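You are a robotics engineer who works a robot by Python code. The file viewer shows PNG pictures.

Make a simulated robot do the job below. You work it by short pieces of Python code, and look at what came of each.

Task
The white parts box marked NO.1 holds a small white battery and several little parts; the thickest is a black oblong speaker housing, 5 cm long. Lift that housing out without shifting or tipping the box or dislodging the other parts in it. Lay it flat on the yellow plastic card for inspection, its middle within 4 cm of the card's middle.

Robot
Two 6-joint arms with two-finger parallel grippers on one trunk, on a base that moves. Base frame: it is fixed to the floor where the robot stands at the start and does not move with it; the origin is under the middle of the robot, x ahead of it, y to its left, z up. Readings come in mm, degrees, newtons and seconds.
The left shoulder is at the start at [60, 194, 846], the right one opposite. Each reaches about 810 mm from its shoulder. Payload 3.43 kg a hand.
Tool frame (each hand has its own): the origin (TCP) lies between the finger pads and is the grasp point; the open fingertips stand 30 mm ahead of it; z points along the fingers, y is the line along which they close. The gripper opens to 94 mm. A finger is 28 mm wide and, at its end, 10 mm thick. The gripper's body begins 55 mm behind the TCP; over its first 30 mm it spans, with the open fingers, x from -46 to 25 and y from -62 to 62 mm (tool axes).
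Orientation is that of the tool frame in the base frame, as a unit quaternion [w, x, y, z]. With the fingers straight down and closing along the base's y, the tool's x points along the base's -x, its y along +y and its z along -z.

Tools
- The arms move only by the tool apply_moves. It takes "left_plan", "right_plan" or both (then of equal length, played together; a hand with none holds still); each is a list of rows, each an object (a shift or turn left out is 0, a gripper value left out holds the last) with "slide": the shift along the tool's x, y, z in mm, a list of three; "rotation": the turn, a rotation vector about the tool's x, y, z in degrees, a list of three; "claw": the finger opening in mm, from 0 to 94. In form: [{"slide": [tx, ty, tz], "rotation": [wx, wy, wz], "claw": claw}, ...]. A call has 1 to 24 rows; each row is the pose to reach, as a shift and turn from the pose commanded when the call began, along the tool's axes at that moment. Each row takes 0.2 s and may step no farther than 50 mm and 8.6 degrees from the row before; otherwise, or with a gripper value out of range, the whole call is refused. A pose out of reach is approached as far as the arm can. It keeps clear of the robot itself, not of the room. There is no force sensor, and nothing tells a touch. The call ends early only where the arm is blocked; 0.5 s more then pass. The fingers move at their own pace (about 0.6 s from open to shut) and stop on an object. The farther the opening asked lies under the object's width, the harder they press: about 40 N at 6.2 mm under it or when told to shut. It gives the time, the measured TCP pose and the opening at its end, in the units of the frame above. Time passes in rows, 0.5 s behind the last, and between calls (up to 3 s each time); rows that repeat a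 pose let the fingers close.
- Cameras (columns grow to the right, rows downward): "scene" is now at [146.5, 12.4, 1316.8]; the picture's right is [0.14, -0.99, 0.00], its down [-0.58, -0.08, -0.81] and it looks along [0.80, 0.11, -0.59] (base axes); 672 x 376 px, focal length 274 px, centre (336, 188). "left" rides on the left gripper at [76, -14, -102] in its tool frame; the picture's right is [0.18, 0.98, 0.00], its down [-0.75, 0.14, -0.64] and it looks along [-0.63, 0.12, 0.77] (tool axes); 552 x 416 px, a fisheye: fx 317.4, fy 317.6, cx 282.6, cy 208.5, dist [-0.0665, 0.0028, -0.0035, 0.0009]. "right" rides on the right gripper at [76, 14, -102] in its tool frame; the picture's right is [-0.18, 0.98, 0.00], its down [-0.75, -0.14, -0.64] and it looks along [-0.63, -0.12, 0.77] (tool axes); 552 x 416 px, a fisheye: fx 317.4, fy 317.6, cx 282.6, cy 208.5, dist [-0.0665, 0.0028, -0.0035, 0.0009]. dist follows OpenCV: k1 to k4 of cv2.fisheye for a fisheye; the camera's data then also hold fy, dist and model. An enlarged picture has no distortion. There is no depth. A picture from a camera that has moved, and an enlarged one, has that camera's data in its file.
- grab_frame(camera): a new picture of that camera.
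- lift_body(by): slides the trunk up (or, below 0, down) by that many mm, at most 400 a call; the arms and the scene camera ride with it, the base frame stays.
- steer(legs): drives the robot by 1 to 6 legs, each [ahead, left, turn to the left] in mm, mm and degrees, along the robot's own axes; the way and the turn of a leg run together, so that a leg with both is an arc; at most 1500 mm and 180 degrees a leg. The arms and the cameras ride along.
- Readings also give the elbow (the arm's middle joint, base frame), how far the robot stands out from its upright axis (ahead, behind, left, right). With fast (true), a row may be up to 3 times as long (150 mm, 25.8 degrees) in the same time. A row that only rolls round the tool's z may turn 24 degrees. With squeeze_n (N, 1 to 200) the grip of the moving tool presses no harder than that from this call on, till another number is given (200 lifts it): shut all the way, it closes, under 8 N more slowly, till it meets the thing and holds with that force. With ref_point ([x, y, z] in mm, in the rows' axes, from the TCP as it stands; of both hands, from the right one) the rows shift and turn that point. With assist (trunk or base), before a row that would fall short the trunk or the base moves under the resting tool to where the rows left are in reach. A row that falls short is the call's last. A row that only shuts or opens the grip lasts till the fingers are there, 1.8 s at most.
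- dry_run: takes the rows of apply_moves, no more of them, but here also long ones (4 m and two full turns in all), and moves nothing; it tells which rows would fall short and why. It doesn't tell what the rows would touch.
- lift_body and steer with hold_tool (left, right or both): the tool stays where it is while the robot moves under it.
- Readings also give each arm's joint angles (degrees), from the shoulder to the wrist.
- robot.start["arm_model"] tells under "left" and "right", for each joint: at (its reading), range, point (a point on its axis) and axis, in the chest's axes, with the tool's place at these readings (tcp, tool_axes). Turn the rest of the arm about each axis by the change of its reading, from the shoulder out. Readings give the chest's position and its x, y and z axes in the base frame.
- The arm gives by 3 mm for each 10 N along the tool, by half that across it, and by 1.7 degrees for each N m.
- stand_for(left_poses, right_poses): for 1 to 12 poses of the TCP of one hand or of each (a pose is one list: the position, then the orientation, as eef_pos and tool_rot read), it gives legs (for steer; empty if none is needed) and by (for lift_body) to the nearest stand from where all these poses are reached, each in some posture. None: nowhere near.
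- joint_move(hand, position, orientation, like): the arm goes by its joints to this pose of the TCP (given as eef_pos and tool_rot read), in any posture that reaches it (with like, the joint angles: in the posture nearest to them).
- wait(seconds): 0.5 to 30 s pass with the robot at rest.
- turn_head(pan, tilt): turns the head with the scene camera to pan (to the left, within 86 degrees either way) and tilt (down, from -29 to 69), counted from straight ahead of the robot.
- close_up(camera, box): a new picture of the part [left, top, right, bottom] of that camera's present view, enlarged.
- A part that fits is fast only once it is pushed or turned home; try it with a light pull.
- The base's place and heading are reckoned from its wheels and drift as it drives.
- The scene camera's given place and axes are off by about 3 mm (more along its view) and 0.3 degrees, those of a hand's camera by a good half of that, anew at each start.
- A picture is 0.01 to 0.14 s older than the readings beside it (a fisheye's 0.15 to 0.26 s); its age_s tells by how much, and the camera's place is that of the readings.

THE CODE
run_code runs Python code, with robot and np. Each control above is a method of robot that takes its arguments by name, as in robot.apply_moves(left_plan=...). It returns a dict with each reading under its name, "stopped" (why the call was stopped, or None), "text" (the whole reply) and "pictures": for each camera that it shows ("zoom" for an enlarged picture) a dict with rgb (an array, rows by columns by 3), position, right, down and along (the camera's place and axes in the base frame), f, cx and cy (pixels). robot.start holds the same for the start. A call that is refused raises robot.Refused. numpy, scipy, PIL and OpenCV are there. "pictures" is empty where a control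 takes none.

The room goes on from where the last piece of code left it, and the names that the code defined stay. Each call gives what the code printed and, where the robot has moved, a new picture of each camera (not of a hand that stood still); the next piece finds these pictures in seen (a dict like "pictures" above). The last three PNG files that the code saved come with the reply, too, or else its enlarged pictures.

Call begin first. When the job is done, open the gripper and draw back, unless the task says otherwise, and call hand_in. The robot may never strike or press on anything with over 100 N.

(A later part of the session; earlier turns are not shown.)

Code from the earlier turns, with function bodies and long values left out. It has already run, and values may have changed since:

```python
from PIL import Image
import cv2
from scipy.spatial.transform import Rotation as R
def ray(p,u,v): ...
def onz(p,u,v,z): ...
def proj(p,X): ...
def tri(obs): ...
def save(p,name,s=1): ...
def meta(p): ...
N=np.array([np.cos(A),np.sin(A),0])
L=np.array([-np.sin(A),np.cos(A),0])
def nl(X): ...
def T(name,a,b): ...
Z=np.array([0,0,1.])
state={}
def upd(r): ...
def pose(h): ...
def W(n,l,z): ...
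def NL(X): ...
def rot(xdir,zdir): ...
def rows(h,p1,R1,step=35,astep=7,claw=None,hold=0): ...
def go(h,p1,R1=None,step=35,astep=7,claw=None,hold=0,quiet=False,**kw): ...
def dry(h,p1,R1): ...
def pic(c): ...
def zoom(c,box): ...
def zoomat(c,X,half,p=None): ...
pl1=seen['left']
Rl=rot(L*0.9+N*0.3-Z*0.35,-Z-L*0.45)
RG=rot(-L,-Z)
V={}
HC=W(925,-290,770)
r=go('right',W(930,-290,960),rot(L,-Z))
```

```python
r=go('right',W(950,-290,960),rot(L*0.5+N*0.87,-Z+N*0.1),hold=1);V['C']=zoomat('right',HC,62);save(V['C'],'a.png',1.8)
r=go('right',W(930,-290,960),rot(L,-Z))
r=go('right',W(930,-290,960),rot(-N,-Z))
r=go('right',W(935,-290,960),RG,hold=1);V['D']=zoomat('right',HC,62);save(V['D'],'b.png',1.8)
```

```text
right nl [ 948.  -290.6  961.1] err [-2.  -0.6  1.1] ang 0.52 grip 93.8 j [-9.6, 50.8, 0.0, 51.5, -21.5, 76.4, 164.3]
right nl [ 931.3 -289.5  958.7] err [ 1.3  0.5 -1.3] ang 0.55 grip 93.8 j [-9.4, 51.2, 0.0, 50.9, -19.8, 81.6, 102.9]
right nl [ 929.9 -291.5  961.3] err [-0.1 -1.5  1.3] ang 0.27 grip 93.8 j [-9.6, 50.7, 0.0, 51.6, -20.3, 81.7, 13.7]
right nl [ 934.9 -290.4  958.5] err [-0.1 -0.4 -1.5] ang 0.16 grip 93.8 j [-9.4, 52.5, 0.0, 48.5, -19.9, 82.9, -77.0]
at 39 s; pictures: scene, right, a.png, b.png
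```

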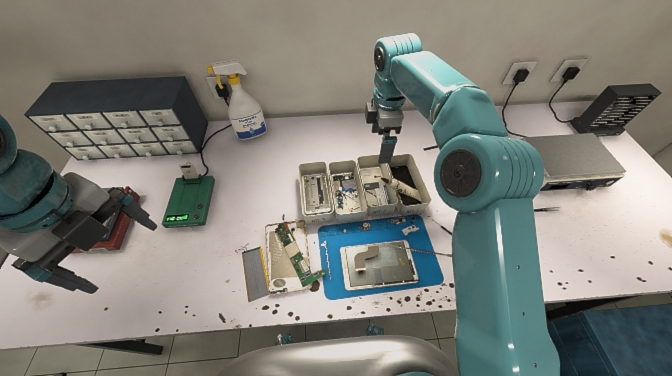

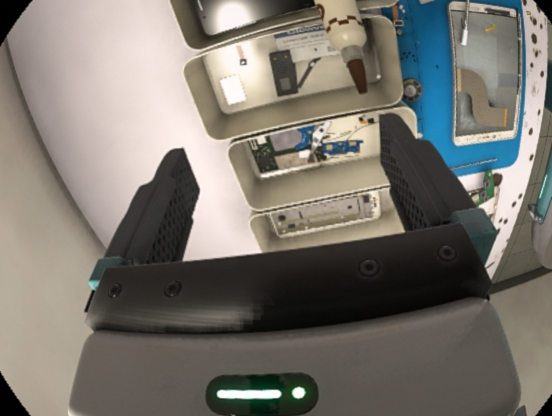

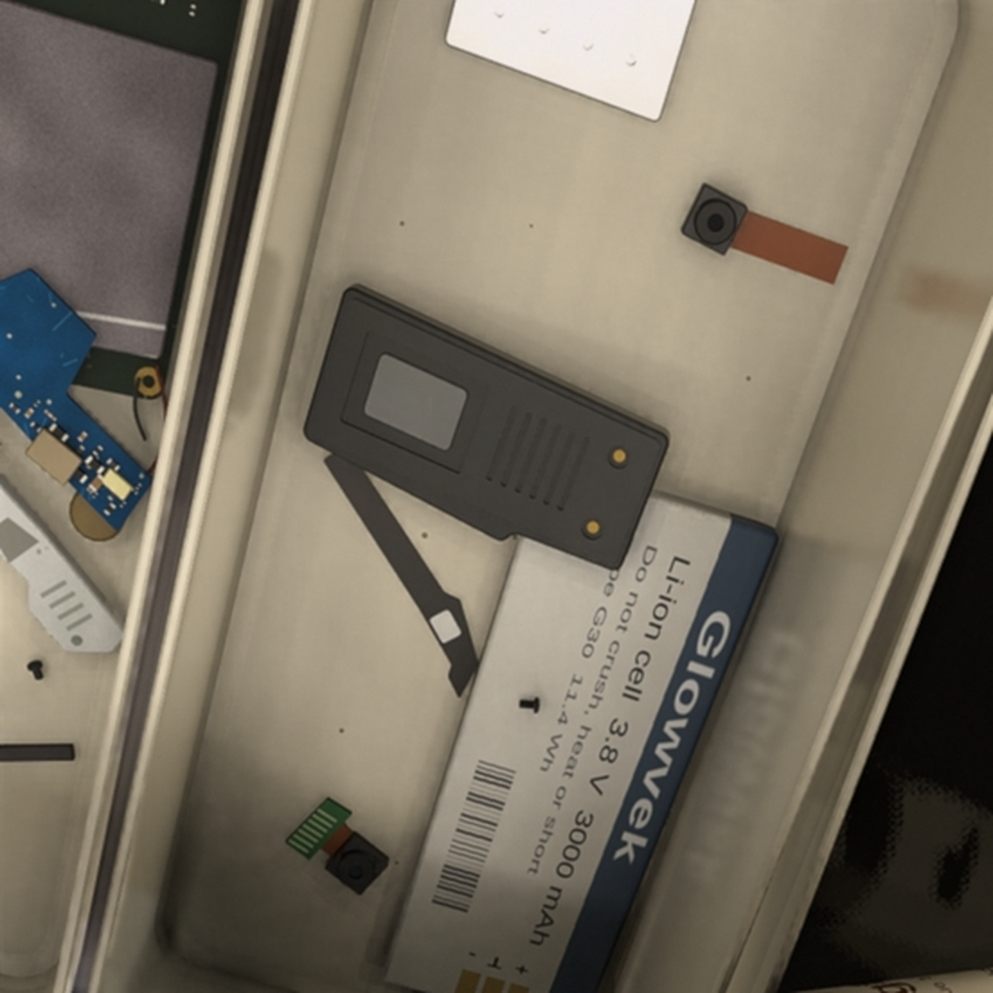

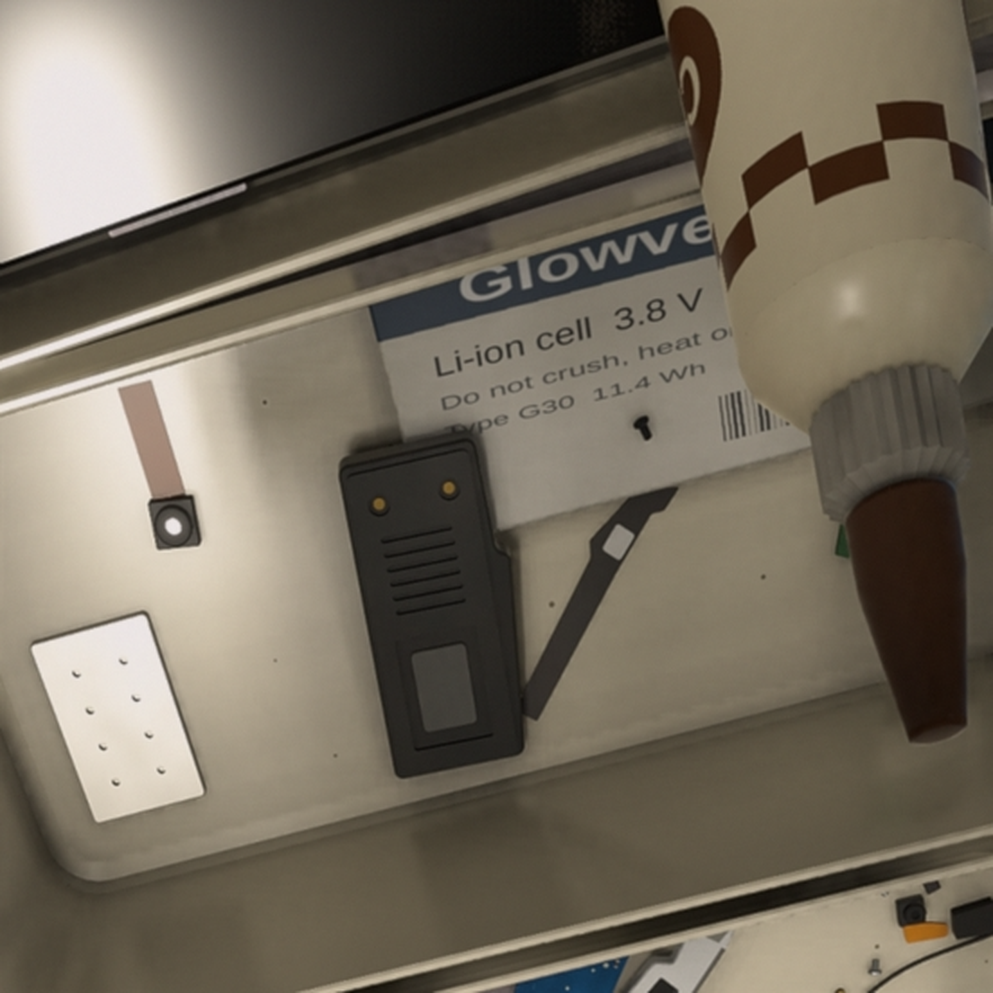

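```python
from scipy.optimize import least_squares
obs={
'brassN':dict(A=(431,558),B=(554,624),C=(593,527),D=(449,488)),
'brassF':dict(A=(446,622),B=(622,609),C=(619,456),D=(378,504)),
'dot1':dict(A=(562,421),B=(445,472),C=(424,535),D=(551,604)),
'dot2':dict(A=(538,186),B=(228,498),C=(342,731),D=(763,577)),
'dot3':dict(A=(712,639),B=(688,292),C=(402,223),D=(335,755)),
'dot4':dict(A=(611,691),B=(743,411),C=(531,226),D=(275,660)),
'dot5':dict(A=(375,686),B=(722,666),C=(748,378),D=(264,402)),
'lens':dict(A=(479,779),B=(827,567),C=(715,222),D=(174,526)),
'stripsq':dict(A=(497,356),B=(381,540),C=(445,627),D=(618,542)),
'stripend':dict(A=(684,434),B=(458,339),C=(325,459),D=(536,720)),
'screw':dict(A=(377,350),B=(371,658),C=(529,705),D=(643,427)),
'FL':dict(A=(735,590),B=(617,277),C=(349,290),D=(397,777)),
'NL':dict(A=(719,468),B=(470,307),C=(304,436),D=(523,751)),
'FR':dict(A=(416,655),B=(660,641),C=(665,441),D=(340,474)),
'NR':dict(A=(388,540),B=(530,666),C=(617,570),D=(471,446)),
'notch':dict(B=(497,548),C=(503,539),D=(510,562)),
'win':dict(A=(636,550),B=(560,399),C=(416,402),D=(444,688)),
'batFR':dict(B=(623,772),C=(778,540),D=(370,307)),
'tip':dict(A=(394,592),B=(117,897),D=(937,735)),
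}
def px(a,s=1.8): return (np.array(a,float)+.5)/s-.5
def corr(p,c,e=np.zeros(6)):
    M=np.stack([p['right'],p['down'],p['along']],1)
    q=dict(p);q['position']=np.array(p['position'])+M@c[:3]+e[:3]
    M2=R.from_rotvec(e[3:],degrees=True).as_matrix()@M@R.from_rotvec(c[3:6],degrees=True).as_matrix()
    q['right'],q['down'],q['along']=M2.T;return q
def BA(obs,views):
    names=list(obs)
    X0=np.array([tri([(V[k],*px(a)) for k,a in obs[n].items()])[0] for n in names])
    def f(x):
        c=x[:6];E=x[6:6+6*len(views)].reshape(-1,6);X=x[6+6*len(views):].reshape(-1,3)
        Q={k:corr(V[k],c,E[i]) for i,k in enumerate(views)}
        res=[c[:3]/1.8,c[3:]/0.2,(E[:,:3]/0.4).ravel(),(E[:,3:]/0.1).ravel()]
        for n,P in zip(names,X):
            for k,a in obs[n].items(): res.append((proj(Q[k],P)[0]-px(a))/1.0)
        return np.concatenate(res)
    s=least_squares(f,np.r_[np.zeros(6+6*len(views)),X0.ravel()],loss='soft_l1')
    cov=np.linalg.inv(s.jac.T@s.jac)
    X=s.x[6+6*len(views):].reshape(-1,3)
    print('c',np.round(s.x[:6],2).tolist(),'rms',np.sqrt(np.mean(s.fun**2)),'sd pt',np.sqrt(np.diag(cov))[6+6*len(views):][:3])
    print(np.round(s.x[6:6+6*len(views)].reshape(-1,6),2).tolist())
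    return s.x[:6],dict(zip(names,X)),dict(zip(names,X0)),dict(zip(views,s.x[6:6+6*len(views)].reshape(-1,6)))
cR,PT,PT0,EV=BA(obs,list('ABCD'))
for n in PT: print(n,NL(PT[n]),NL(PT0[n]))
```

```text
c [-0.44, 0.71, 0.03, -0.04, -0.01, -0.09] rms 1.6966679065682175 sd pt [0.5 0.5 4.2]
[[-0.1, 0.38, 0.0, 0.05, 0.01, 0.01], [0.15, -0.18, 0.27, -0.06, -0.09, 0.01], [-0.33, 0.11, -0.26, 0.07, 0.09, 2.0], [0.25, -0.27, -0.01, -0.06, -0.03, -0.43]]
brassN [ 930.  -301.5  764.2] [ 929.6 -300.8  762.1]
brassF [ 940.5 -301.4  764.2] [ 940.2 -300.8  762.1]
dot1 [ 917.6 -280.2  754. ] [ 917.3 -279.3  751.2]
dot2 [ 884.7 -277.7  753.7] [ 884.2 -276.5  750.7]
dot3 [ 956.1 -264.   753.8] [ 956.3 -263.3  750.9]
dot4 [ 962.1 -280.4  754.1] [ 962.1 -279.9  751.7]
dot5 [ 954.7 -315.8  754.4] [ 954.3 -315.4  752.7]
lens [ 971.9 -303.1  757.9] [ 971.7 -302.7  756. ]
stripsq [ 906.1 -287.3  755.1] [ 905.8 -286.4  752.5]
stripend [ 922.8 -263.4  753.9] [ 922.7 -262.4  750.8]
screw [ 900.8 -302.9  758.9] [ 900.3 -301.9  756.8]
FL [ 946.4 -259.7  757.6] [ 946.5 -258.9  754.6]
NL [ 925.9 -259.4  758.4] [ 925.9 -258.6  755.2]
FR [ 944.9 -306.6  765. ] [ 944.6 -306.1  763. ]
NR [ 925.7 -306.6  765.3] [ 925.2 -305.9  763.3]
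notch [ 923.4 -289.9  762.8] [ 922.7 -288.8  758.6]
win [ 936.2 -272.7  759.8] [ 936.1 -272.   757.1]
batFR [ 936.9 -325.9  763.8] [ 936.3 -325.6  761.2]
tip [ 881.3 -290.7  865.7] [ 880.7 -290.4  864.2]
at 39 s; pictures: none, as the robot has not moved
```

```python
def settle(t=1.0): return upd(robot.wait(seconds=t))
Vold=dict(V);obs_old={n:dict(d) for n,d in obs.items()}
def transfer(k):
    g0=cv2.cvtColor(Vold[k]['rgb'],cv2.COLOR_RGB2GRAY);g1=cv2.cvtColor(V[k]['rgb'],cv2.COLOR_RGB2GRAY)
    ns=[n for n in obs_old if k in obs_old[n]]
    p0=np.array([px(obs_old[n][k]) for n in ns],np.float32)
    sift=cv2.SIFT_create();k0,d0=sift.detectAndCompute(g0,None);k1,d1=sift.detectAndCompute(g1,None)
    m=[a for a,b in cv2.BFMatcher().knnMatch(d0,d1,k=2) if a.distance<.7*b.distance]
    H,inl=cv2.findHomography(np.float32([k0[a.queryIdx].pt for a in m]),np.float32([k1[a.trainIdx].pt for a in m]),cv2.RANSAC,2)
    w0=cv2.warpPerspective(g0,H,g1.shape[::-1]);q0=cv2.perspectiveTransform(p0[None],H)[0]
    q1,st,er=cv2.calcOpticalFlowPyrLK(w0,g1,q0,None,winSize=(21,21),maxLevel=2)
    print(k,inl.sum(),'shift',np.round(np.linalg.norm(q1-q0,axis=1),1).tolist())
    for n,q in zip(ns,q1): obs[n][k]=tuple((q+.5)*1.8-.5)
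def view(k,p,Rr):
    go('right',p,Rr,quiet=True);settle(1.0);go('right',p,Rr,quiet=True);settle(1.0)
    print(k,NL(pose('right')[0]));V[k]=zoomat('right',HC,62);transfer(k)
view('D',W(935,-290,959),RG)
view('A',W(854,-272,958),rot(-N,-Z))
view('B',W(927,-288,961),rot(L,-Z))
view('C',W(948,-290,961),rot(L*0.5+N*0.87,-Z+N*0.1))
cR,PT,PT0,EV=BA(obs,list('ABCD'))
for n in PT: print(n,NL(PT[n]),NL(PT0[n]))
```

```text
D [ 935.9 -289.7  960.4]
D 254 shift [0.10000000149011612, 0.0, 0.5, 64.0999984741211, 27.299999237060547, 17.700000762939453, 9.100000381469727, 0.10000000149011612, 0.10000000149011612, 0.30000001192092896, 0.10000000149011612, 0.30000001192092896, 0.6000000238418579, 0.30000001192092896, 0.6000000238418579, 0.699999988079071, 0.20000000298023224, 0.5, 3.0999999046325684]
A [ 853.7 -270.9  958.7]
A 364 shift [0.4000000059604645, 0.20000000298023224, 0.30000001192092896, 22.399999618530273, 12.899999618530273, 24.0, 18.299999237060547, 0.20000000298023224, 0.0, 0.10000000149011612, 0.10000000149011612, 0.30000001192092896, 0.0, 0.4000000059604645, 3.5999999046325684, 0.5, 3.4000000953674316]
B [ 926.5 -289.   960.9]
B 321 shift [0.10000000149011612, 0.20000000298023224, 0.4000000059604645, 55.5, 15.5, 76.30000305175781, 24.100000381469727, 0.10000000149011612, 0.10000000149011612, 0.30000001192092896, 0.0, 0.5, 0.6000000238418579, 0.4000000059604645, 0.20000000298023224, 0.30000001192092896, 283.6000061035156, 0.699999988079071, 1.0]
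C [ 946.8 -290.1  962.9]
C 272 shift [0.20000000298023224, 0.10000000149011612, 0.10000000149011612, 14.300000190734863, 13.800000190734863, 29.0, 17.799999237060547, 0.10000000149011612, 0.20000000298023224, 0.30000001192092896, 0.0, 0.4000000059604645, 0.20000000298023224, 0.20000000298023224, 0.30000001192092896, 0.20000000298023224, 2.4000000953674316, 0.30000001192092896]
c [-0.08, 0.16, 0.56, 0.04, 0.07, 0.08] rms 22.786866316384756 sd pt [0.5 0.5 4. ]
[[-0.03, 0.06, -0.13, -0.01, 0.03, 0.01], [0.02, -0.33, -0.02, -0.1, -0.04, -0.03], [0.09, 0.26, -0.05, 0.22, -0.03, 0.01], [-0.08, -0.02, 0.21, 0.01, 0.08, 0.0]]
brassN [ 929.  -301.2  759.2] [ 928.9 -301.4  759.3]
brassF [ 939.6 -301.   759.1] [ 939.6 -301.2  759.2]
dot1 [ 916.3 -279.4  749.1] [ 916.2 -279.6  749.2]
dot2 [ 890.4 -276.2  776.5] [ 889.  -275.9  769. ]
dot3 [ 954.3 -259.6  751.3] [ 954.5 -259.8  753.9]
dot4 [ 959.4 -272.7  751.4] [ 963.2 -272.4  743. ]
dot5 [ 951.7 -318.2  748.3] [ 952.9 -317.1  744.7]
lens [ 971.5 -302.7  752.4] [ 971.5 -302.9  752.5]
stripsq [ 904.7 -286.7  750.1] [ 904.6 -286.9  750.2]
stripend [ 921.6 -262.4  749.1] [ 921.5 -262.6  749.2]
screw [ 899.3 -302.5  754. ] [ 899.2 -302.7  754.1]
FL [ 945.5 -258.6  752.7] [ 945.4 -258.8  752.8]
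NL [ 924.8 -258.4  753.8] [ 924.7 -258.7  753.6]
FR [ 944.1 -306.4  759.9] [ 944.2 -306.6  759.8]
NR [ 925.  -306.3  761.1] [ 924.8 -306.5  761.3]
notch [ 922.2 -289.4  757.6] [ 922.  -289.5  757. ]
win [ 935.4 -271.6  753.9] [ 936.2 -256.7  744.6]
batFR [ 936.1 -326.2  758.3] [ 936.  -326.6  757.5]
tip [ 880.  -290.2  863.1] [ 880.1 -290.2  862.3]
at 59 s; pictures: scene, right, 061_zoom.png, 067_zoom.png, 073_zoom.png
```

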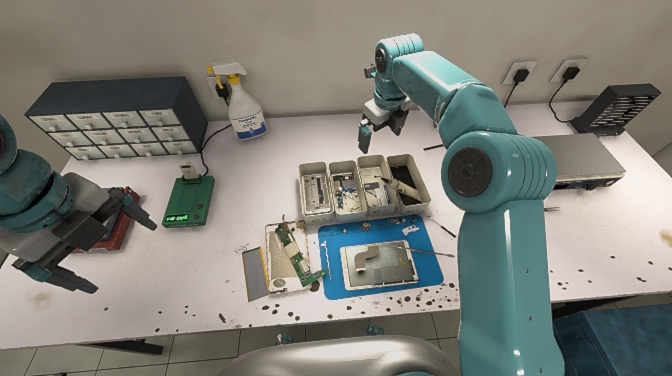

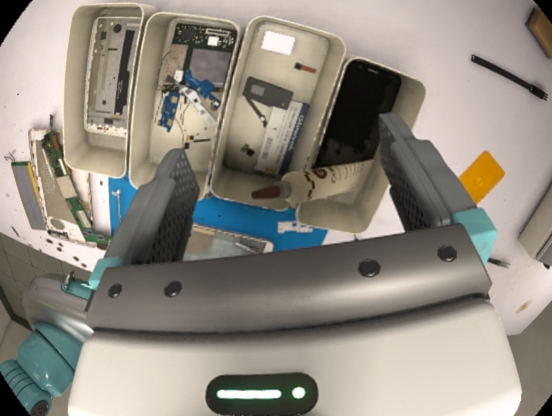

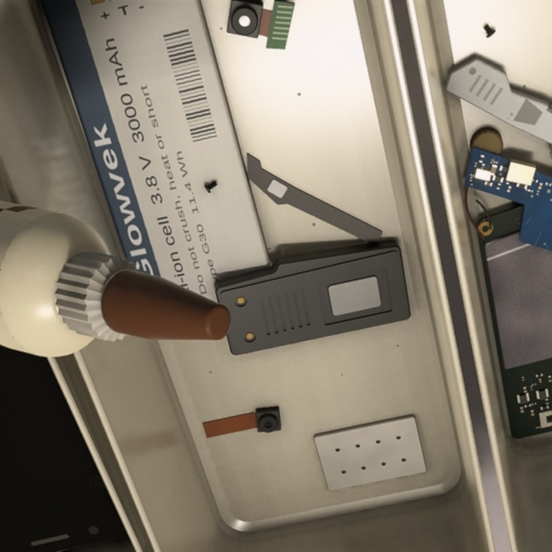

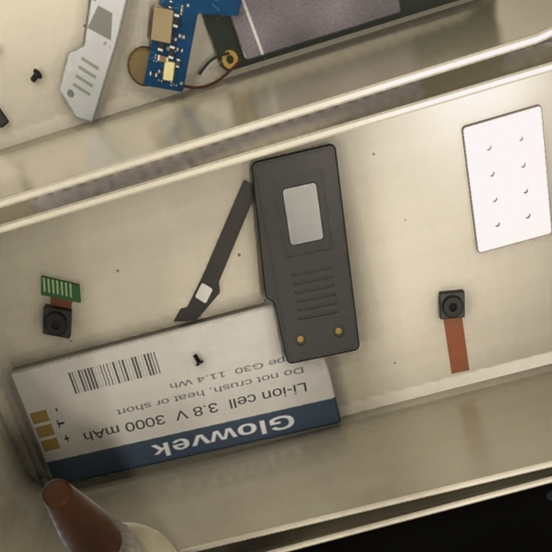

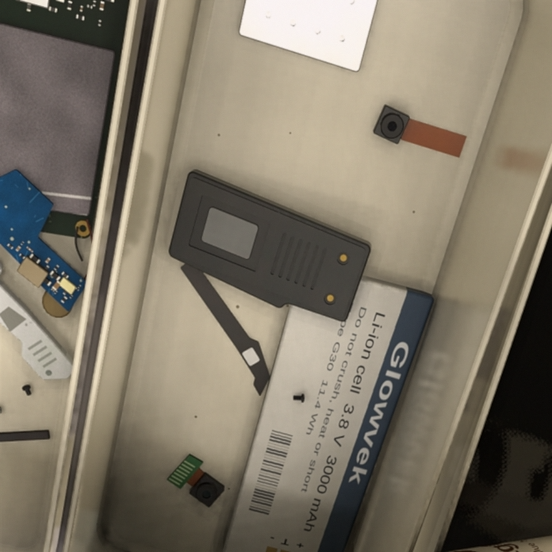

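```python
for n in ['dot2','dot3','dot4','dot5','win']: obs.pop(n)
cR,PT,PT0,EV=BA(obs,list('ABCD'))
for n in PT: print(n,NL(PT[n]))
go('right',W(930,-300,980),rot(L,-Z),quiet=True)
go('right',W(900,-400,980),rot(-N,-Z),quiet=True)
go('right',W(880,-480,980),RG)
r=upd(robot.turn_head(pan=15,tilt=40))
sp=pic('scene');C=np.array(sp['position']);print(NL(C))
pL=W(760,0,1120);d=(pL-C);d/=np.linalg.norm(d)
zd=-Z+d*d[2];zd/=np.linalg.norm(zd)
RL1=rot(-d,zd)
print(dry('left',pL,RL1))
```

```text
c [-0.21, 0.17, 0.59, -0.01, 0.08, 0.1] rms 0.7584667486451271 sd pt [0.5 0.5 4. ]
[[-0.03, 0.05, -0.07, -0.03, 0.01, 0.01], [0.05, -0.39, 0.03, -0.09, -0.04, -0.0], [0.07, 0.35, 0.01, 0.17, -0.03, -0.03], [-0.09, -0.03, 0.03, 0.01, 0.1, 0.02]]
brassN [ 928.9 -301.2  760.4]
brassF [ 939.5 -301.   760.3]
dot1 [ 916.2 -279.5  750.3]
lens [ 971.3 -302.7  753.6]
stripsq [ 904.7 -286.8  751.3]
stripend [ 921.5 -262.6  750.3]
screw [ 899.3 -302.5  755.2]
FL [ 945.3 -258.8  753.8]
NL [ 924.7 -258.6  754.9]
FR [ 944.  -306.4  761.1]
NR [ 924.9 -306.3  762.3]
notch [ 922.2 -289.4  758.9]
batFR [ 936.  -326.   759.7]
tip [ 880.  -290.2  863.6]
right nl [ 880.8 -478.8  983.1] err [0.8 1.2 3.1] ang 0.38 grip 93.8 j [8.9, 36.3, 0.0, 61.3, -20.4, 80.0, -95.2]
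[ 466.2 -112.4 1459.7]
left hand would fall short: row 3, 4 (row 3: joint 5 at its end (1 is at the shoulder); short by 43.0 mm and 29.0 degrees; the last pose is in reach with the trunk moved by 100.0 mm; with assist the robot looks for a place from which the rows are in reach)
at 68 s; pictures: scene, right
```

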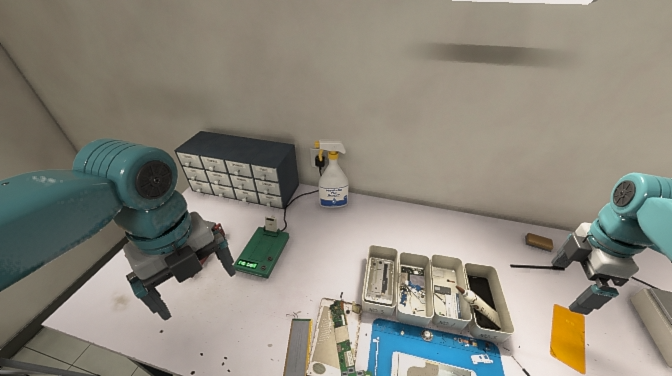

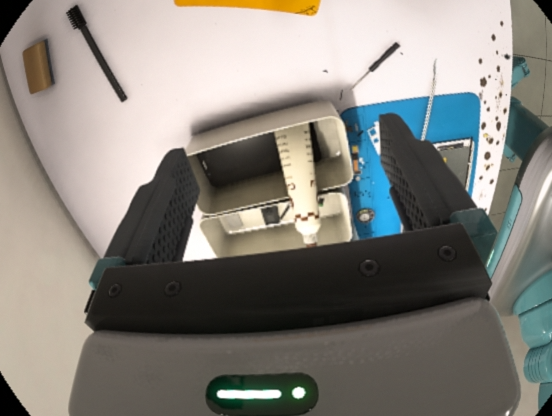

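```python
for pL in [W(650,-50,1100),W(600,-80,1080),W(700,-80,1100)]:
    d=(pL-C);d/=np.linalg.norm(d)
    for nm,zz in [('right',-L),('rightfwd',-L+N*0.8),('fwd',N)]:
        zd=zz-d*(zz@d);zd/=np.linalg.norm(zd)
        for nx,xd in [('-d',-d),('+d',d),('s1',np.cross(d,zd)),('s2',-np.cross(d,zd))]:
            t=dry('left',pL,rot(xd,zd))
            if 'every' in t: print(NL(pL),nm,nx,t)
```

```text
[ 650.  -50. 1100.] right +d every row is in reach
[ 650.  -50. 1100.] right s1 every row is in reach
[ 600.  -80. 1080.] right +d every row is in reach
[ 600.  -80. 1080.] right s1 every row is in reach
[ 700.  -80. 1100.] right -d every row is in reach
[ 700.  -80. 1100.] right +d every row is in reach
[ 700.  -80. 1100.] right s1 every row is in reach
at 68 s; pictures: scene
```

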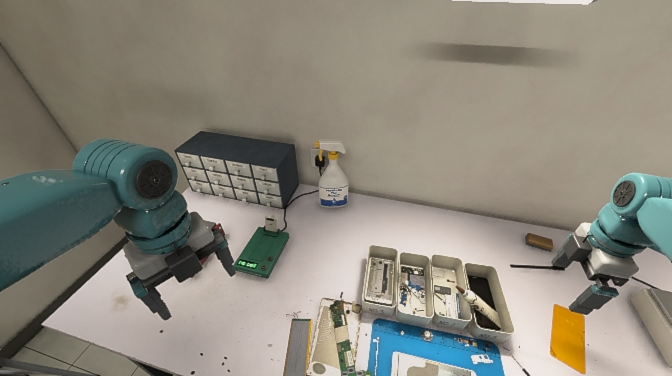

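```python
from PIL import ImageDraw
pL=W(700,-80,1100);d=(pL-C);d/=np.linalg.norm(d);zd=-L+d*(L@d);zd/=np.linalg.norm(zd)
def rectify(p,o,a,b,ra,rb,s=6,grid=10,name=None):
    # plane o + u*a + v*b
    us=np.arange(ra[0],ra[1],1/s);vs=np.arange(rb[0],rb[1],1/s)
    U,Vv=np.meshgrid(us,vs);X=o+U[...,None]*a+Vv[...,None]*b
    uv=proj(p,X.reshape(-1,3)).reshape(*U.shape,2).astype(np.float32)
    im=cv2.remap(p['rgb'],uv[...,0],uv[...,1],cv2.INTER_CUBIC)
    im=Image.fromarray(im);dr=ImageDraw.Draw(im,'RGBA')
    if grid:
        for u in np.arange(np.ceil(ra[0]/grid)*grid,ra[1],grid):
            x=(u-ra[0])*s;dr.line([x,0,x,im.height],fill=(0,255,255,70));dr.text((x+2,2),'%d'%u,fill=(255,0,0,255))
        for v in np.arange(np.ceil(rb[0]/grid)*grid,rb[1],grid):
            y=(v-rb[0])*s;dr.line([0,y,im.width,y],fill=(0,255,255,70));dr.text((2,y+2),'%d'%v,fill=(255,0,0,255))
    if name: im.save(name)
    return im
go('left',pL,rot(np.cross(d,zd),zd),claw=34);settle(1.2)
p,Rr=pose('left');M=Rr.as_matrix()
zA=zoomat('scene',p-M[:,2]*35,45);pA=(p,M)
sgn=np.sign((C-p)@M[:,1])
rectify(zA,p+M[:,1]*22*sgn,M[:,2],M[:,0],(-130,45),(-60,100),name='a.png')
go('left',pL,rot(d,zd),claw=34);settle(1.2)
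p,Rr=pose('left');M=Rr.as_matrix()
zB=zoomat('scene',p-M[:,2]*35,45);pB=(p,M)
rectify(zB,p-M[:,0]*10,M[:,2],M[:,1],(-130,45),(-80,80),name='b.png')
```

```text
left nl [ 701.8  -80.8 1099.6] err [ 1.8 -0.8 -0.4] ang 0.31 grip 34.2 j [3.4, 9.7, 0.0, 125.9, 72.3, 74.1, -77.0]
left nl [ 698.   -78.2 1100.1] err [-2.   1.8  0.1] ang 0.35 grip 34.2 j [3.7, 9.2, 0.0, 126.3, 72.0, 74.4, -167.7]
at 78 s; pictures: scene, left, a.png, b.png
```

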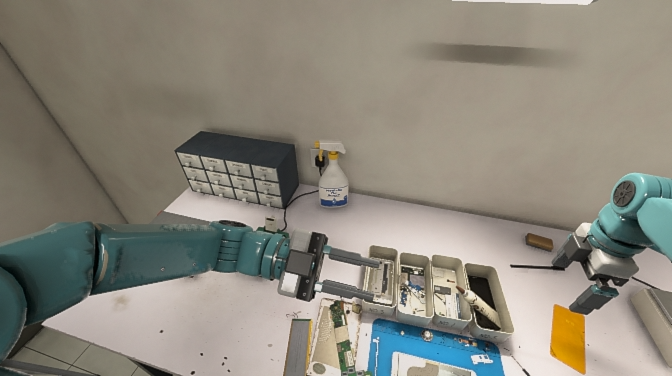

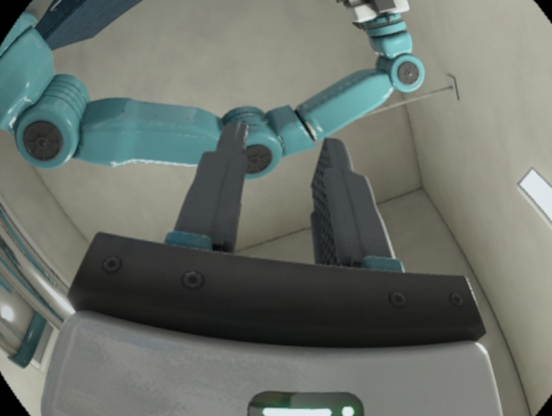

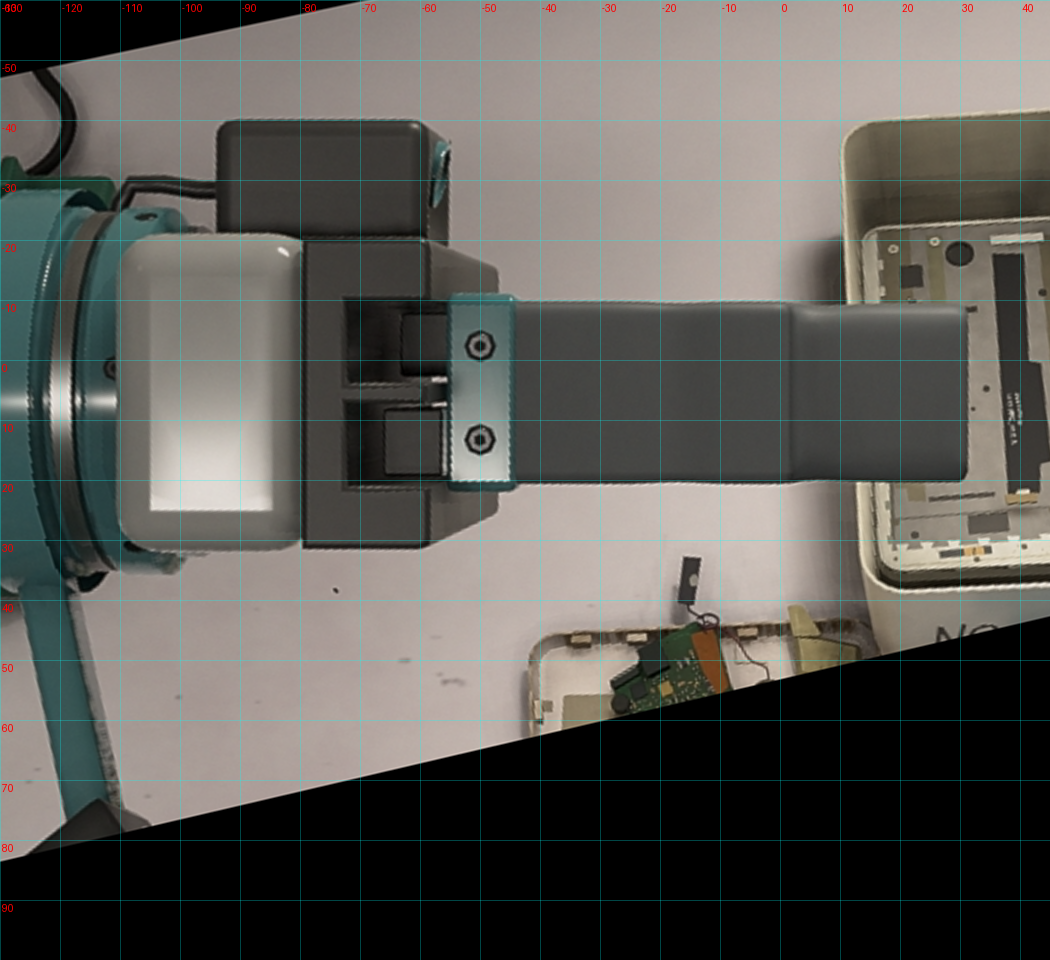

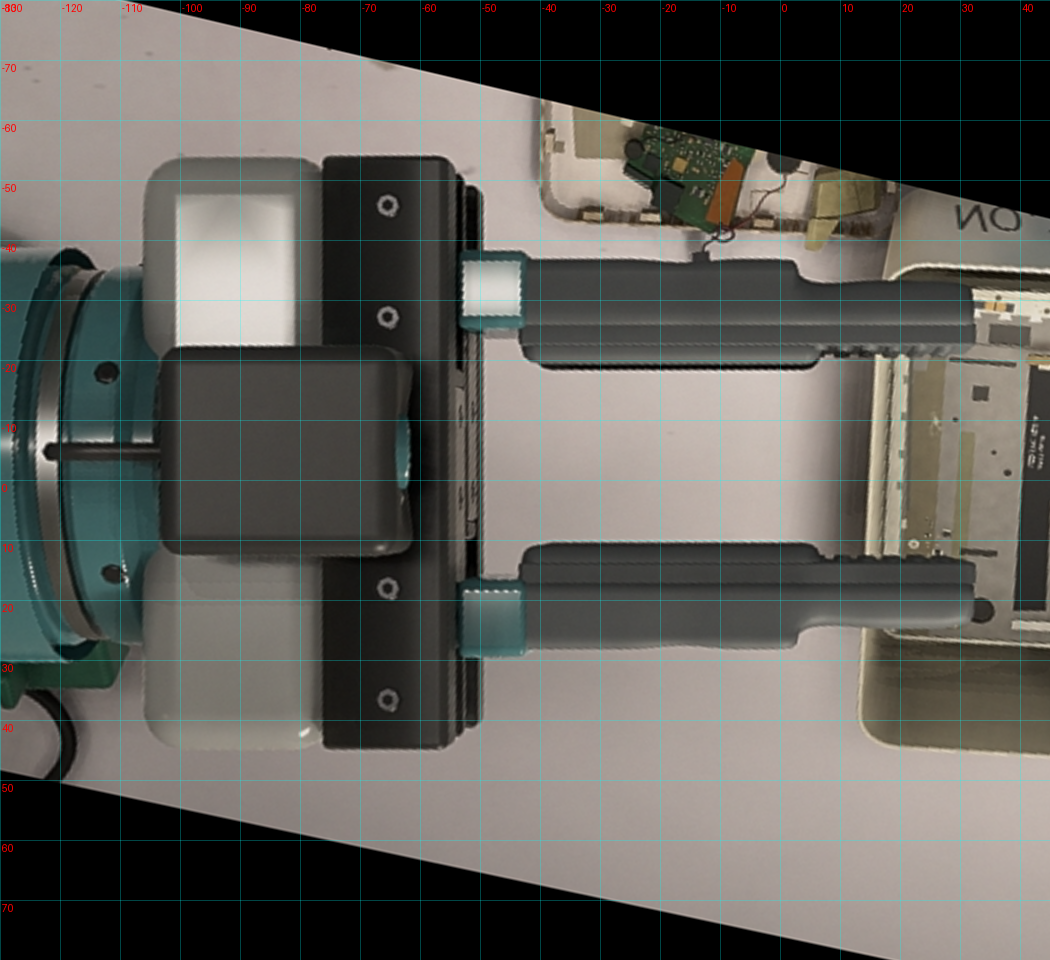

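```python
go('left',pL,rot(np.cross(d,zd),zd),quiet=True)
go('left',W(620,90,1080),rot(L*0.85+N*0.5,-Z))
upd(robot.turn_head(pan=-12,tilt=55))
def lean(dn,dl,xdir):
    up=Z+N*np.tan(np.radians(dn))+L*np.tan(np.radians(dl));return rot(xdir,-up)
def view2(k,p,Rr,half=70):
    t=dry('right',p,Rr)
    if 'every' not in t: print(k,t);return
    go('right',p,Rr,quiet=True,claw=34);settle(1.5)
    V[k]=zoomat('right',W(925,-287,755),half);V[k]['pose']=pose('right');print(k,NL(pose('right')[0]))
view2('E',W(935,-350,935),RG)
view2('F',W(945,-230,935),RG)
view2('G',W(945,-250,935),lean(0,20,-L))
view2('H',W(990,-300,945),lean(-20,0,-L))
view2('I',W(985,-283,935),lean(0,0,-N))
view2('J',W(830,-270,935),lean(0,0,-N))
view2('K',W(860,-270,935),lean(-25,0,-N))
view2('M',W(930,-275,935),lean(22,0,-N))
view2('O',W(930,-283,935),lean(0,22,-N))
view2('P',W(930,-283,935),lean(0,-22,-N))
ks=[k for k in 'EFGHIJKMOP' if k in V]
im=Image.new('RGB',(400*4,400*3))
for i,k in enumerate(ks): im.paste(Image.fromarray(V[k]['rgb']).resize((400,400)),(400*(i%4),400*(i//4)))
im.save('a.png')
```

```text
left nl [ 617.6   91.4 1081.7] err [-2.4  1.4  1.7] ang 0.63 grip 34.2 j [-16.8, -12.9, 0.0, 117.0, -19.3, 81.9, -100.0]
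E [ 933.9 -351.9  933.5]
F [ 943.6 -227.6  937.3]
G [ 944.  -250.1  933.8]
H [ 991.1 -302.5  943. ]
I right hand would fall short: row 3 (row 3: the arm is stretched; short by 6.0 mm and 23.0 degrees; the last pose is in reach with the trunk moved by 100.0 mm; with assist the robot looks for a place from which the rows are in reach)
J [ 832.3 -268.9  936.5]
K [ 860.  -270.4  935.4]
M right hand would fall short: row 2 (row 2: the arm is stretched; short by 11.0 mm and 7.0 degrees; no clear posture reaches the last pose from here; it does with the base 100.0 mm ahead and 0.0 to the left; it does with the tool turned by [26.0, -12.0, -8.0] degrees about the base axes; with assist the robot looks for a place from which the rows are in reach)
O [ 929.2 -281.8  934. ]
P [ 927.8 -284.1  935.9]
at 111 s; pictures: scene, right, left, a.png
```

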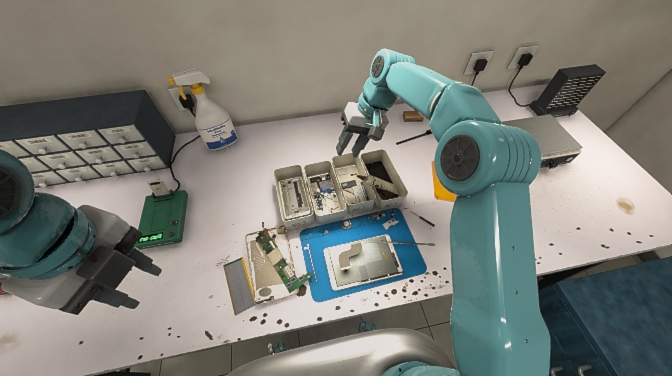

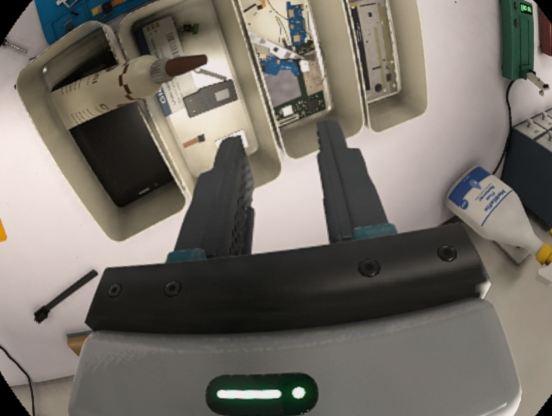

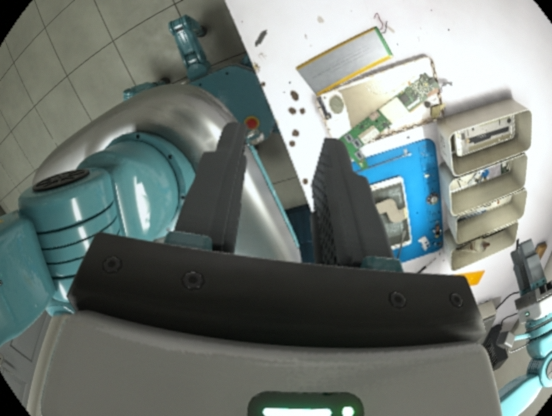

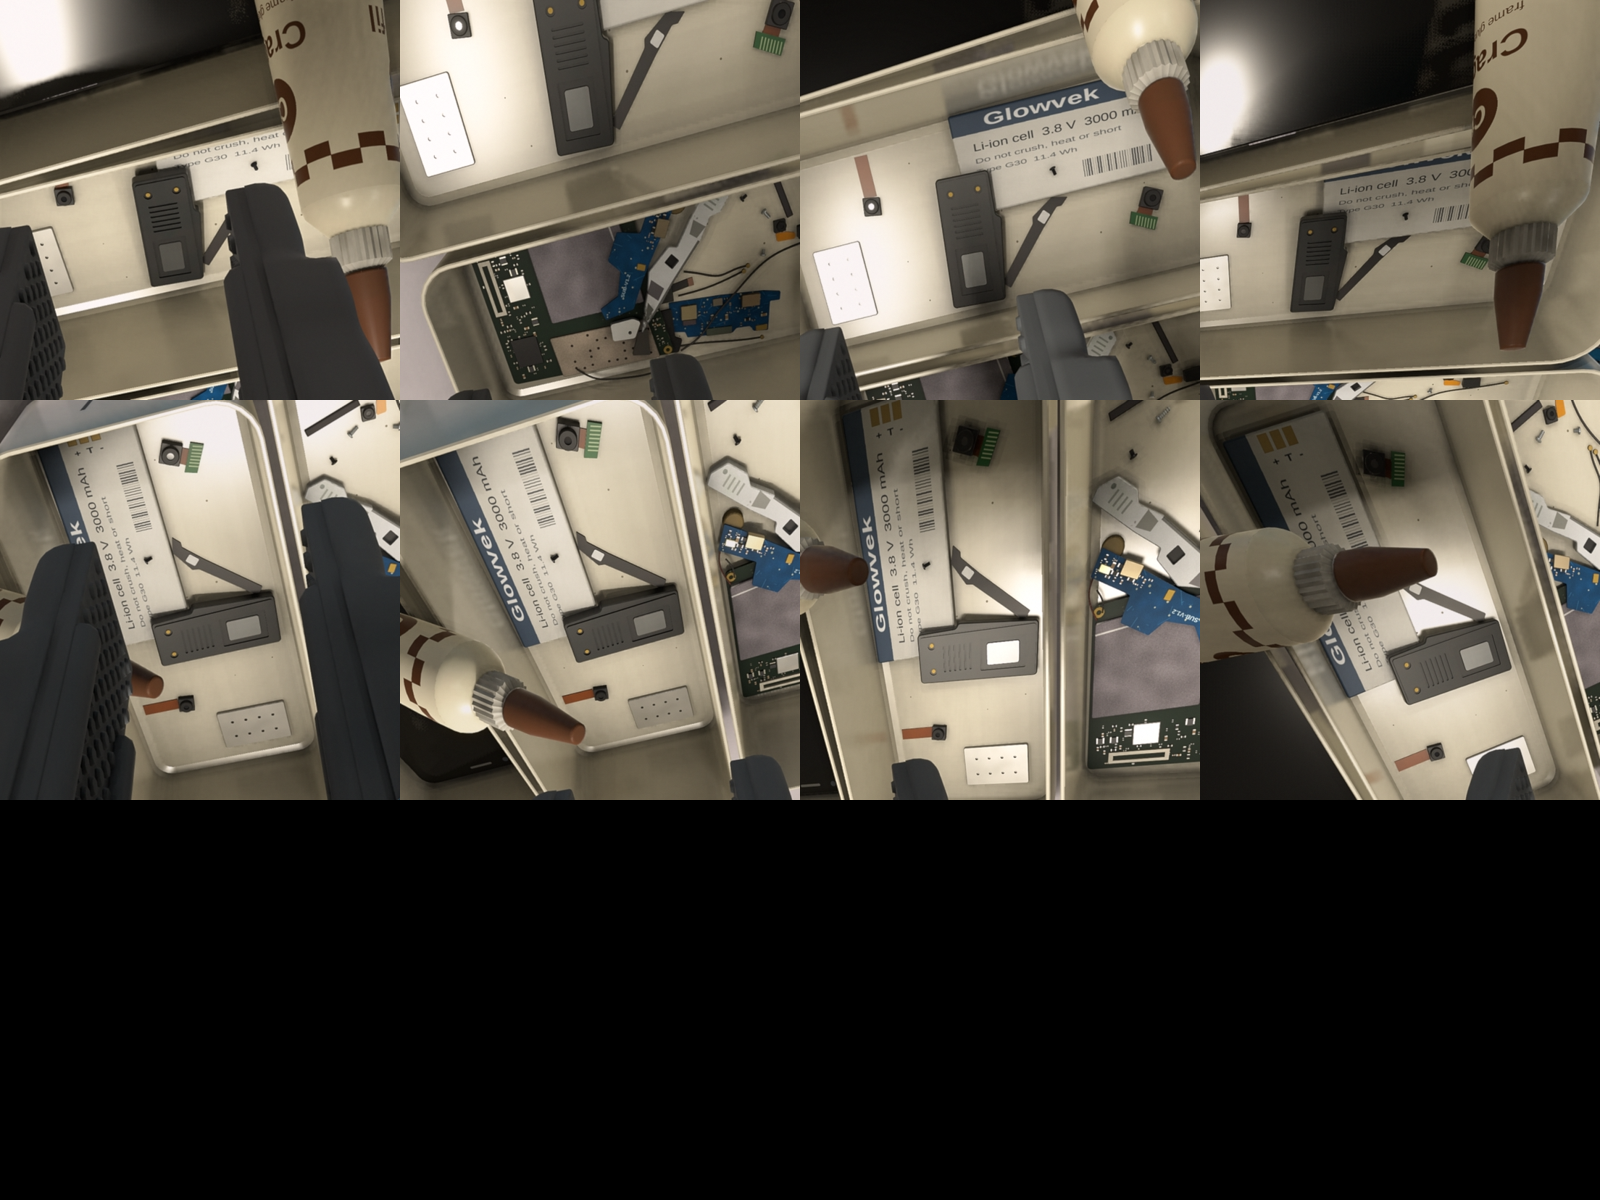

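```python
def patch(p,X,half,s=8,nrm=Z):
    a=N-nrm*(N@nrm);a/=np.linalg.norm(a);b=np.cross(nrm,a)
    t=np.arange(-half*s,half*s+1)/s;U,Vv=np.meshgrid(t,t);P=X+U[...,None]*a+Vv[...,None]*b
    uv=proj(p,P.reshape(-1,3)).reshape(*U.shape,2).astype(np.float32)
    H,Wd=p['rgb'].shape[:2];ok=(uv[...,0]>0)&(uv[...,0]<Wd-1)&(uv[...,1]>0)&(uv[...,1]<H-1)
    g=cv2.cvtColor(p['rgb'],cv2.COLOR_RGB2GRAY).astype(np.float32)
    return cv2.remap(g,uv[...,0],uv[...,1],cv2.INTER_CUBIC),a,b,ok.mean()
def match(pref,p,X,half=3,srch=3,nrm=Z,s=8):
    t,a,b,_=patch(pref,X,half,s,nrm);im,a,b,ok=patch(p,X,half+srch,s,nrm)
    if ok<0.9: return None,0
    m=cv2.matchTemplate(im,t,cv2.TM_CCOEFF_NORMED);j,i=np.unravel_index(m.argmax(),m.shape)
    if min(i,j)==0 or max(i,j)==m.shape[0]-1:return None,0
    di=.5*(m[j,i-1]-m[j,i+1])/(m[j,i-1]-2*m[j,i]+m[j,i+1]);dj=.5*(m[j-1,i]-m[j+1,i])/(m[j-1,i]-2*m[j,i]+m[j+1,i])
    Y=X+a*((i+di)/s-srch)+b*((j+dj)/s-srch)
    return proj(p,Y)[0],m[j,i]
nh=Z+L*0.15+N*0.055;nh/=np.linalg.norm(nh);nb=Z+L*0.15;nb/=np.linalg.norm(nb)
QB=corr(V['B'],cR,EV['B'])
F={'brassN':(PT['brassN'],2.5,nh),'brassF':(PT['brassF'],2.5,nh),'stripsq':(PT['stripsq'],3,Z),
   'win':(W(935.3,-272,756),9,nh),'stripmid':(W(901,-289,750.5),3,Z),
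   'bar1':(onz(QB,195/1.0*1,0,0),0,Z)}
F.pop('bar1');F.pop('stripmid')
for nm,(u,v),z,h in [('bar1',(152,365),755,4),('bar2',(75,382),755,4),('txt1',(283,392),757,4),('txt2',(200,415),757,4),('txt3',(235,375),756,3),('green',(60,288),750.7,4),('shield',(475,245),751.5,3),('flex',(459,370),750.5,3)]:
    F[nm]=(onz(QB,u,v,z),h,nb if nm[:3] in('bar','txt') else Z)
views=[k for k in 'ABCDEFGHJKOP']
def rematch(F,views,EV,thr=.85):
    o={}
    for n,(X,h,nr) in F.items():
        o[n]={}
        QB=corr(V['B'],cR,EV['B'])
        for k in views:
            uv,sc=match(QB,corr(V[k],cR,EV.get(k,np.zeros(6))),X,h,3,nr)
            if uv is not None and sc>thr:o[n][k]=tuple((uv+.5)*1.8-.5)
    return o
for it in range(2):
    o2=rematch(F,views,EV);print({n:''.join(o2[n]) for n in o2})
    o2={n:o for n,o in o2.items() if len(o)>=3}
    for n in ['FL','NL','FR','NR','notch','batFR','tip','stripend','dot1']:o2[n]=obs[n]
    cR,PT,PT0,EV=BA(o2,views)
    for n in F:
        if n in PT:F[n]=(PT[n],)+F[n][1:]
for n in PT: print(n,NL(PT[n]))
```

```text
{'brassN': 'ABCDEGHJKOP', 'brassF': 'ABCDEGHJKOP', 'stripsq': 'ABCDFGHJKO', 'win': 'ABCDEFGHJKOP', 'bar1': 'BCDGHO', 'bar2': 'BCOP', 'txt1': 'BCDGHKOP', 'txt2': 'ABCDGHKO', 'txt3': 'ABCDEGHJOP', 'green': 'BCFGHKOP', 'shield': 'BCDHOP', 'flex': 'ABCJKOP'}
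c [-0.37, 1.33, -0.45, -0.02, 0.1, 0.09] rms 0.535933083640086 sd pt [0.3 0.3 1.3]
[[-0.03, 0.01, -0.14, -0.07, 0.03, 0.02], [0.06, -0.58, -0.11, -0.08, -0.03, -0.02], [0.13, 0.37, 0.05, 0.14, -0.05, -0.0], [-0.16, -0.21, -0.05, -0.04, 0.13, 0.02], [-0.28, 0.23, 0.11, 0.11, 0.11, 0.02], [0.13, -0.05, -0.02, -0.02, -0.04, 0.01], [0.14, 0.28, 0.1, 0.1, -0.04, 0.01], [-0.01, -0.26, 0.12, -0.07, 0.02, -0.01], [0.04, -0.07, 0.07, -0.02, -0.03, -0.02], [-0.36, 0.08, -0.0, 0.02, 0.06, 0.01], [0.43, -0.03, 0.04, -0.01, -0.16, 0.0], [-0.09, 0.1, -0.19, 0.02, 0.04, 0.04]]
{'brassN': 'ABCDEGHJKOP', 'brassF': 'ABCDEGHJKOP', 'stripsq': 'ABCDFGHJKO', 'win': 'ABCDEFGHJKOP', 'bar1': 'BCDGHO', 'bar2': 'BCOP', 'txt1': 'BCDGHJKOP', 'txt2': 'ABCDGHKO', 'txt3': 'ABCDEGHJOP', 'green': 'BCFGHKOP', 'shield': 'BCDHOP', 'flex': 'ABCJKOP'}
c [-0.37, 1.32, -0.45, -0.02, 0.1, 0.09] rms 0.5343434179096583 sd pt [0.3 0.3 1.3]
[[-0.03, 0.01, -0.14, -0.07, 0.03, 0.02], [0.06, -0.58, -0.11, -0.08, -0.03, -0.02], [0.13, 0.37, 0.05, 0.14, -0.05, -0.01], [-0.16, -0.2, -0.05, -0.04, 0.12, 0.02], [-0.28, 0.23, 0.11, 0.11, 0.11, 0.02], [0.13, -0.05, -0.02, -0.02, -0.05, 0.01], [0.14, 0.27, 0.1, 0.1, -0.04, 0.01], [-0.01, -0.26, 0.12, -0.07, 0.02, -0.01], [0.04, -0.08, 0.08, -0.02, -0.03, -0.02], [-0.36, 0.08, -0.0, 0.02, 0.06, 0.01], [0.43, -0.03, 0.05, -0.01, -0.16, -0.0], [-0.09, 0.11, -0.2, 0.02, 0.04, 0.03]]
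brassN [ 928.7 -301.4  762.3]
brassF [ 939.3 -301.3  762.2]
stripsq [ 904.6 -286.9  753.3]
win [ 935.1 -272.3  758.4]
bar1 [ 886.3 -301.9  756.9]
bar2 [ 863.4 -302.2  757. ]
txt1 [ 921.1 -316.3  756.8]
txt2 [ 896.2 -318.2  756.9]
txt3 [ 908.6 -309.1  756.6]
green [ 866.5 -278.6  753.4]
shield [ 978.6 -289.3  753.6]
flex [ 971.7 -321.4  752.3]
FL [ 945.1 -259.   755.8]
NL [ 924.4 -258.8  756.9]
FR [ 943.7 -306.5  763.1]
NR [ 924.7 -306.5  764.3]
notch [ 922.  -289.6  760.9]
batFR [ 935.8 -326.2  761.6]
tip [ 880.  -290.4  865.4]
stripend [ 921.3 -262.8  752.3]
dot1 [ 916.  -279.7  752.4]
at 111 s; pictures: none, as the robot has not moved
```

```python
Q={k:corr(V[k],cR,EV[k]) for k in views}
def ortho(p,z,rl,rn,s=10,name=None,grid=10,tilt=0,l0=-280):
    # picture right = -L, down = -N  (labels are -l, -n)
    return rectify(p,Z*(z-np.tan(np.radians(tilt))*(-l0)),-L+Z*np.tan(np.radians(tilt)),-N,(-rl[0],-rl[1]),(-rn[1],-rn[0]),s=s,grid=grid,name=name)
a=ortho(Q['C'],759.3,(-245,-330),(890,975),s=11,tilt=7.5,name='a.png')
a=ortho(Q['B'],759.3,(-245,-330),(890,975),s=11,tilt=7.5,name='b.png')
im=Image.new('RGB',(1500,700))
for i,k in enumerate('COK'): im.paste(ortho(Q[k],808,(-230,-355),(850,1020),s=4),(500*i,0))
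im.save('c.png')
```

```text
at 111 s; pictures: a.png, b.png, c.png
```

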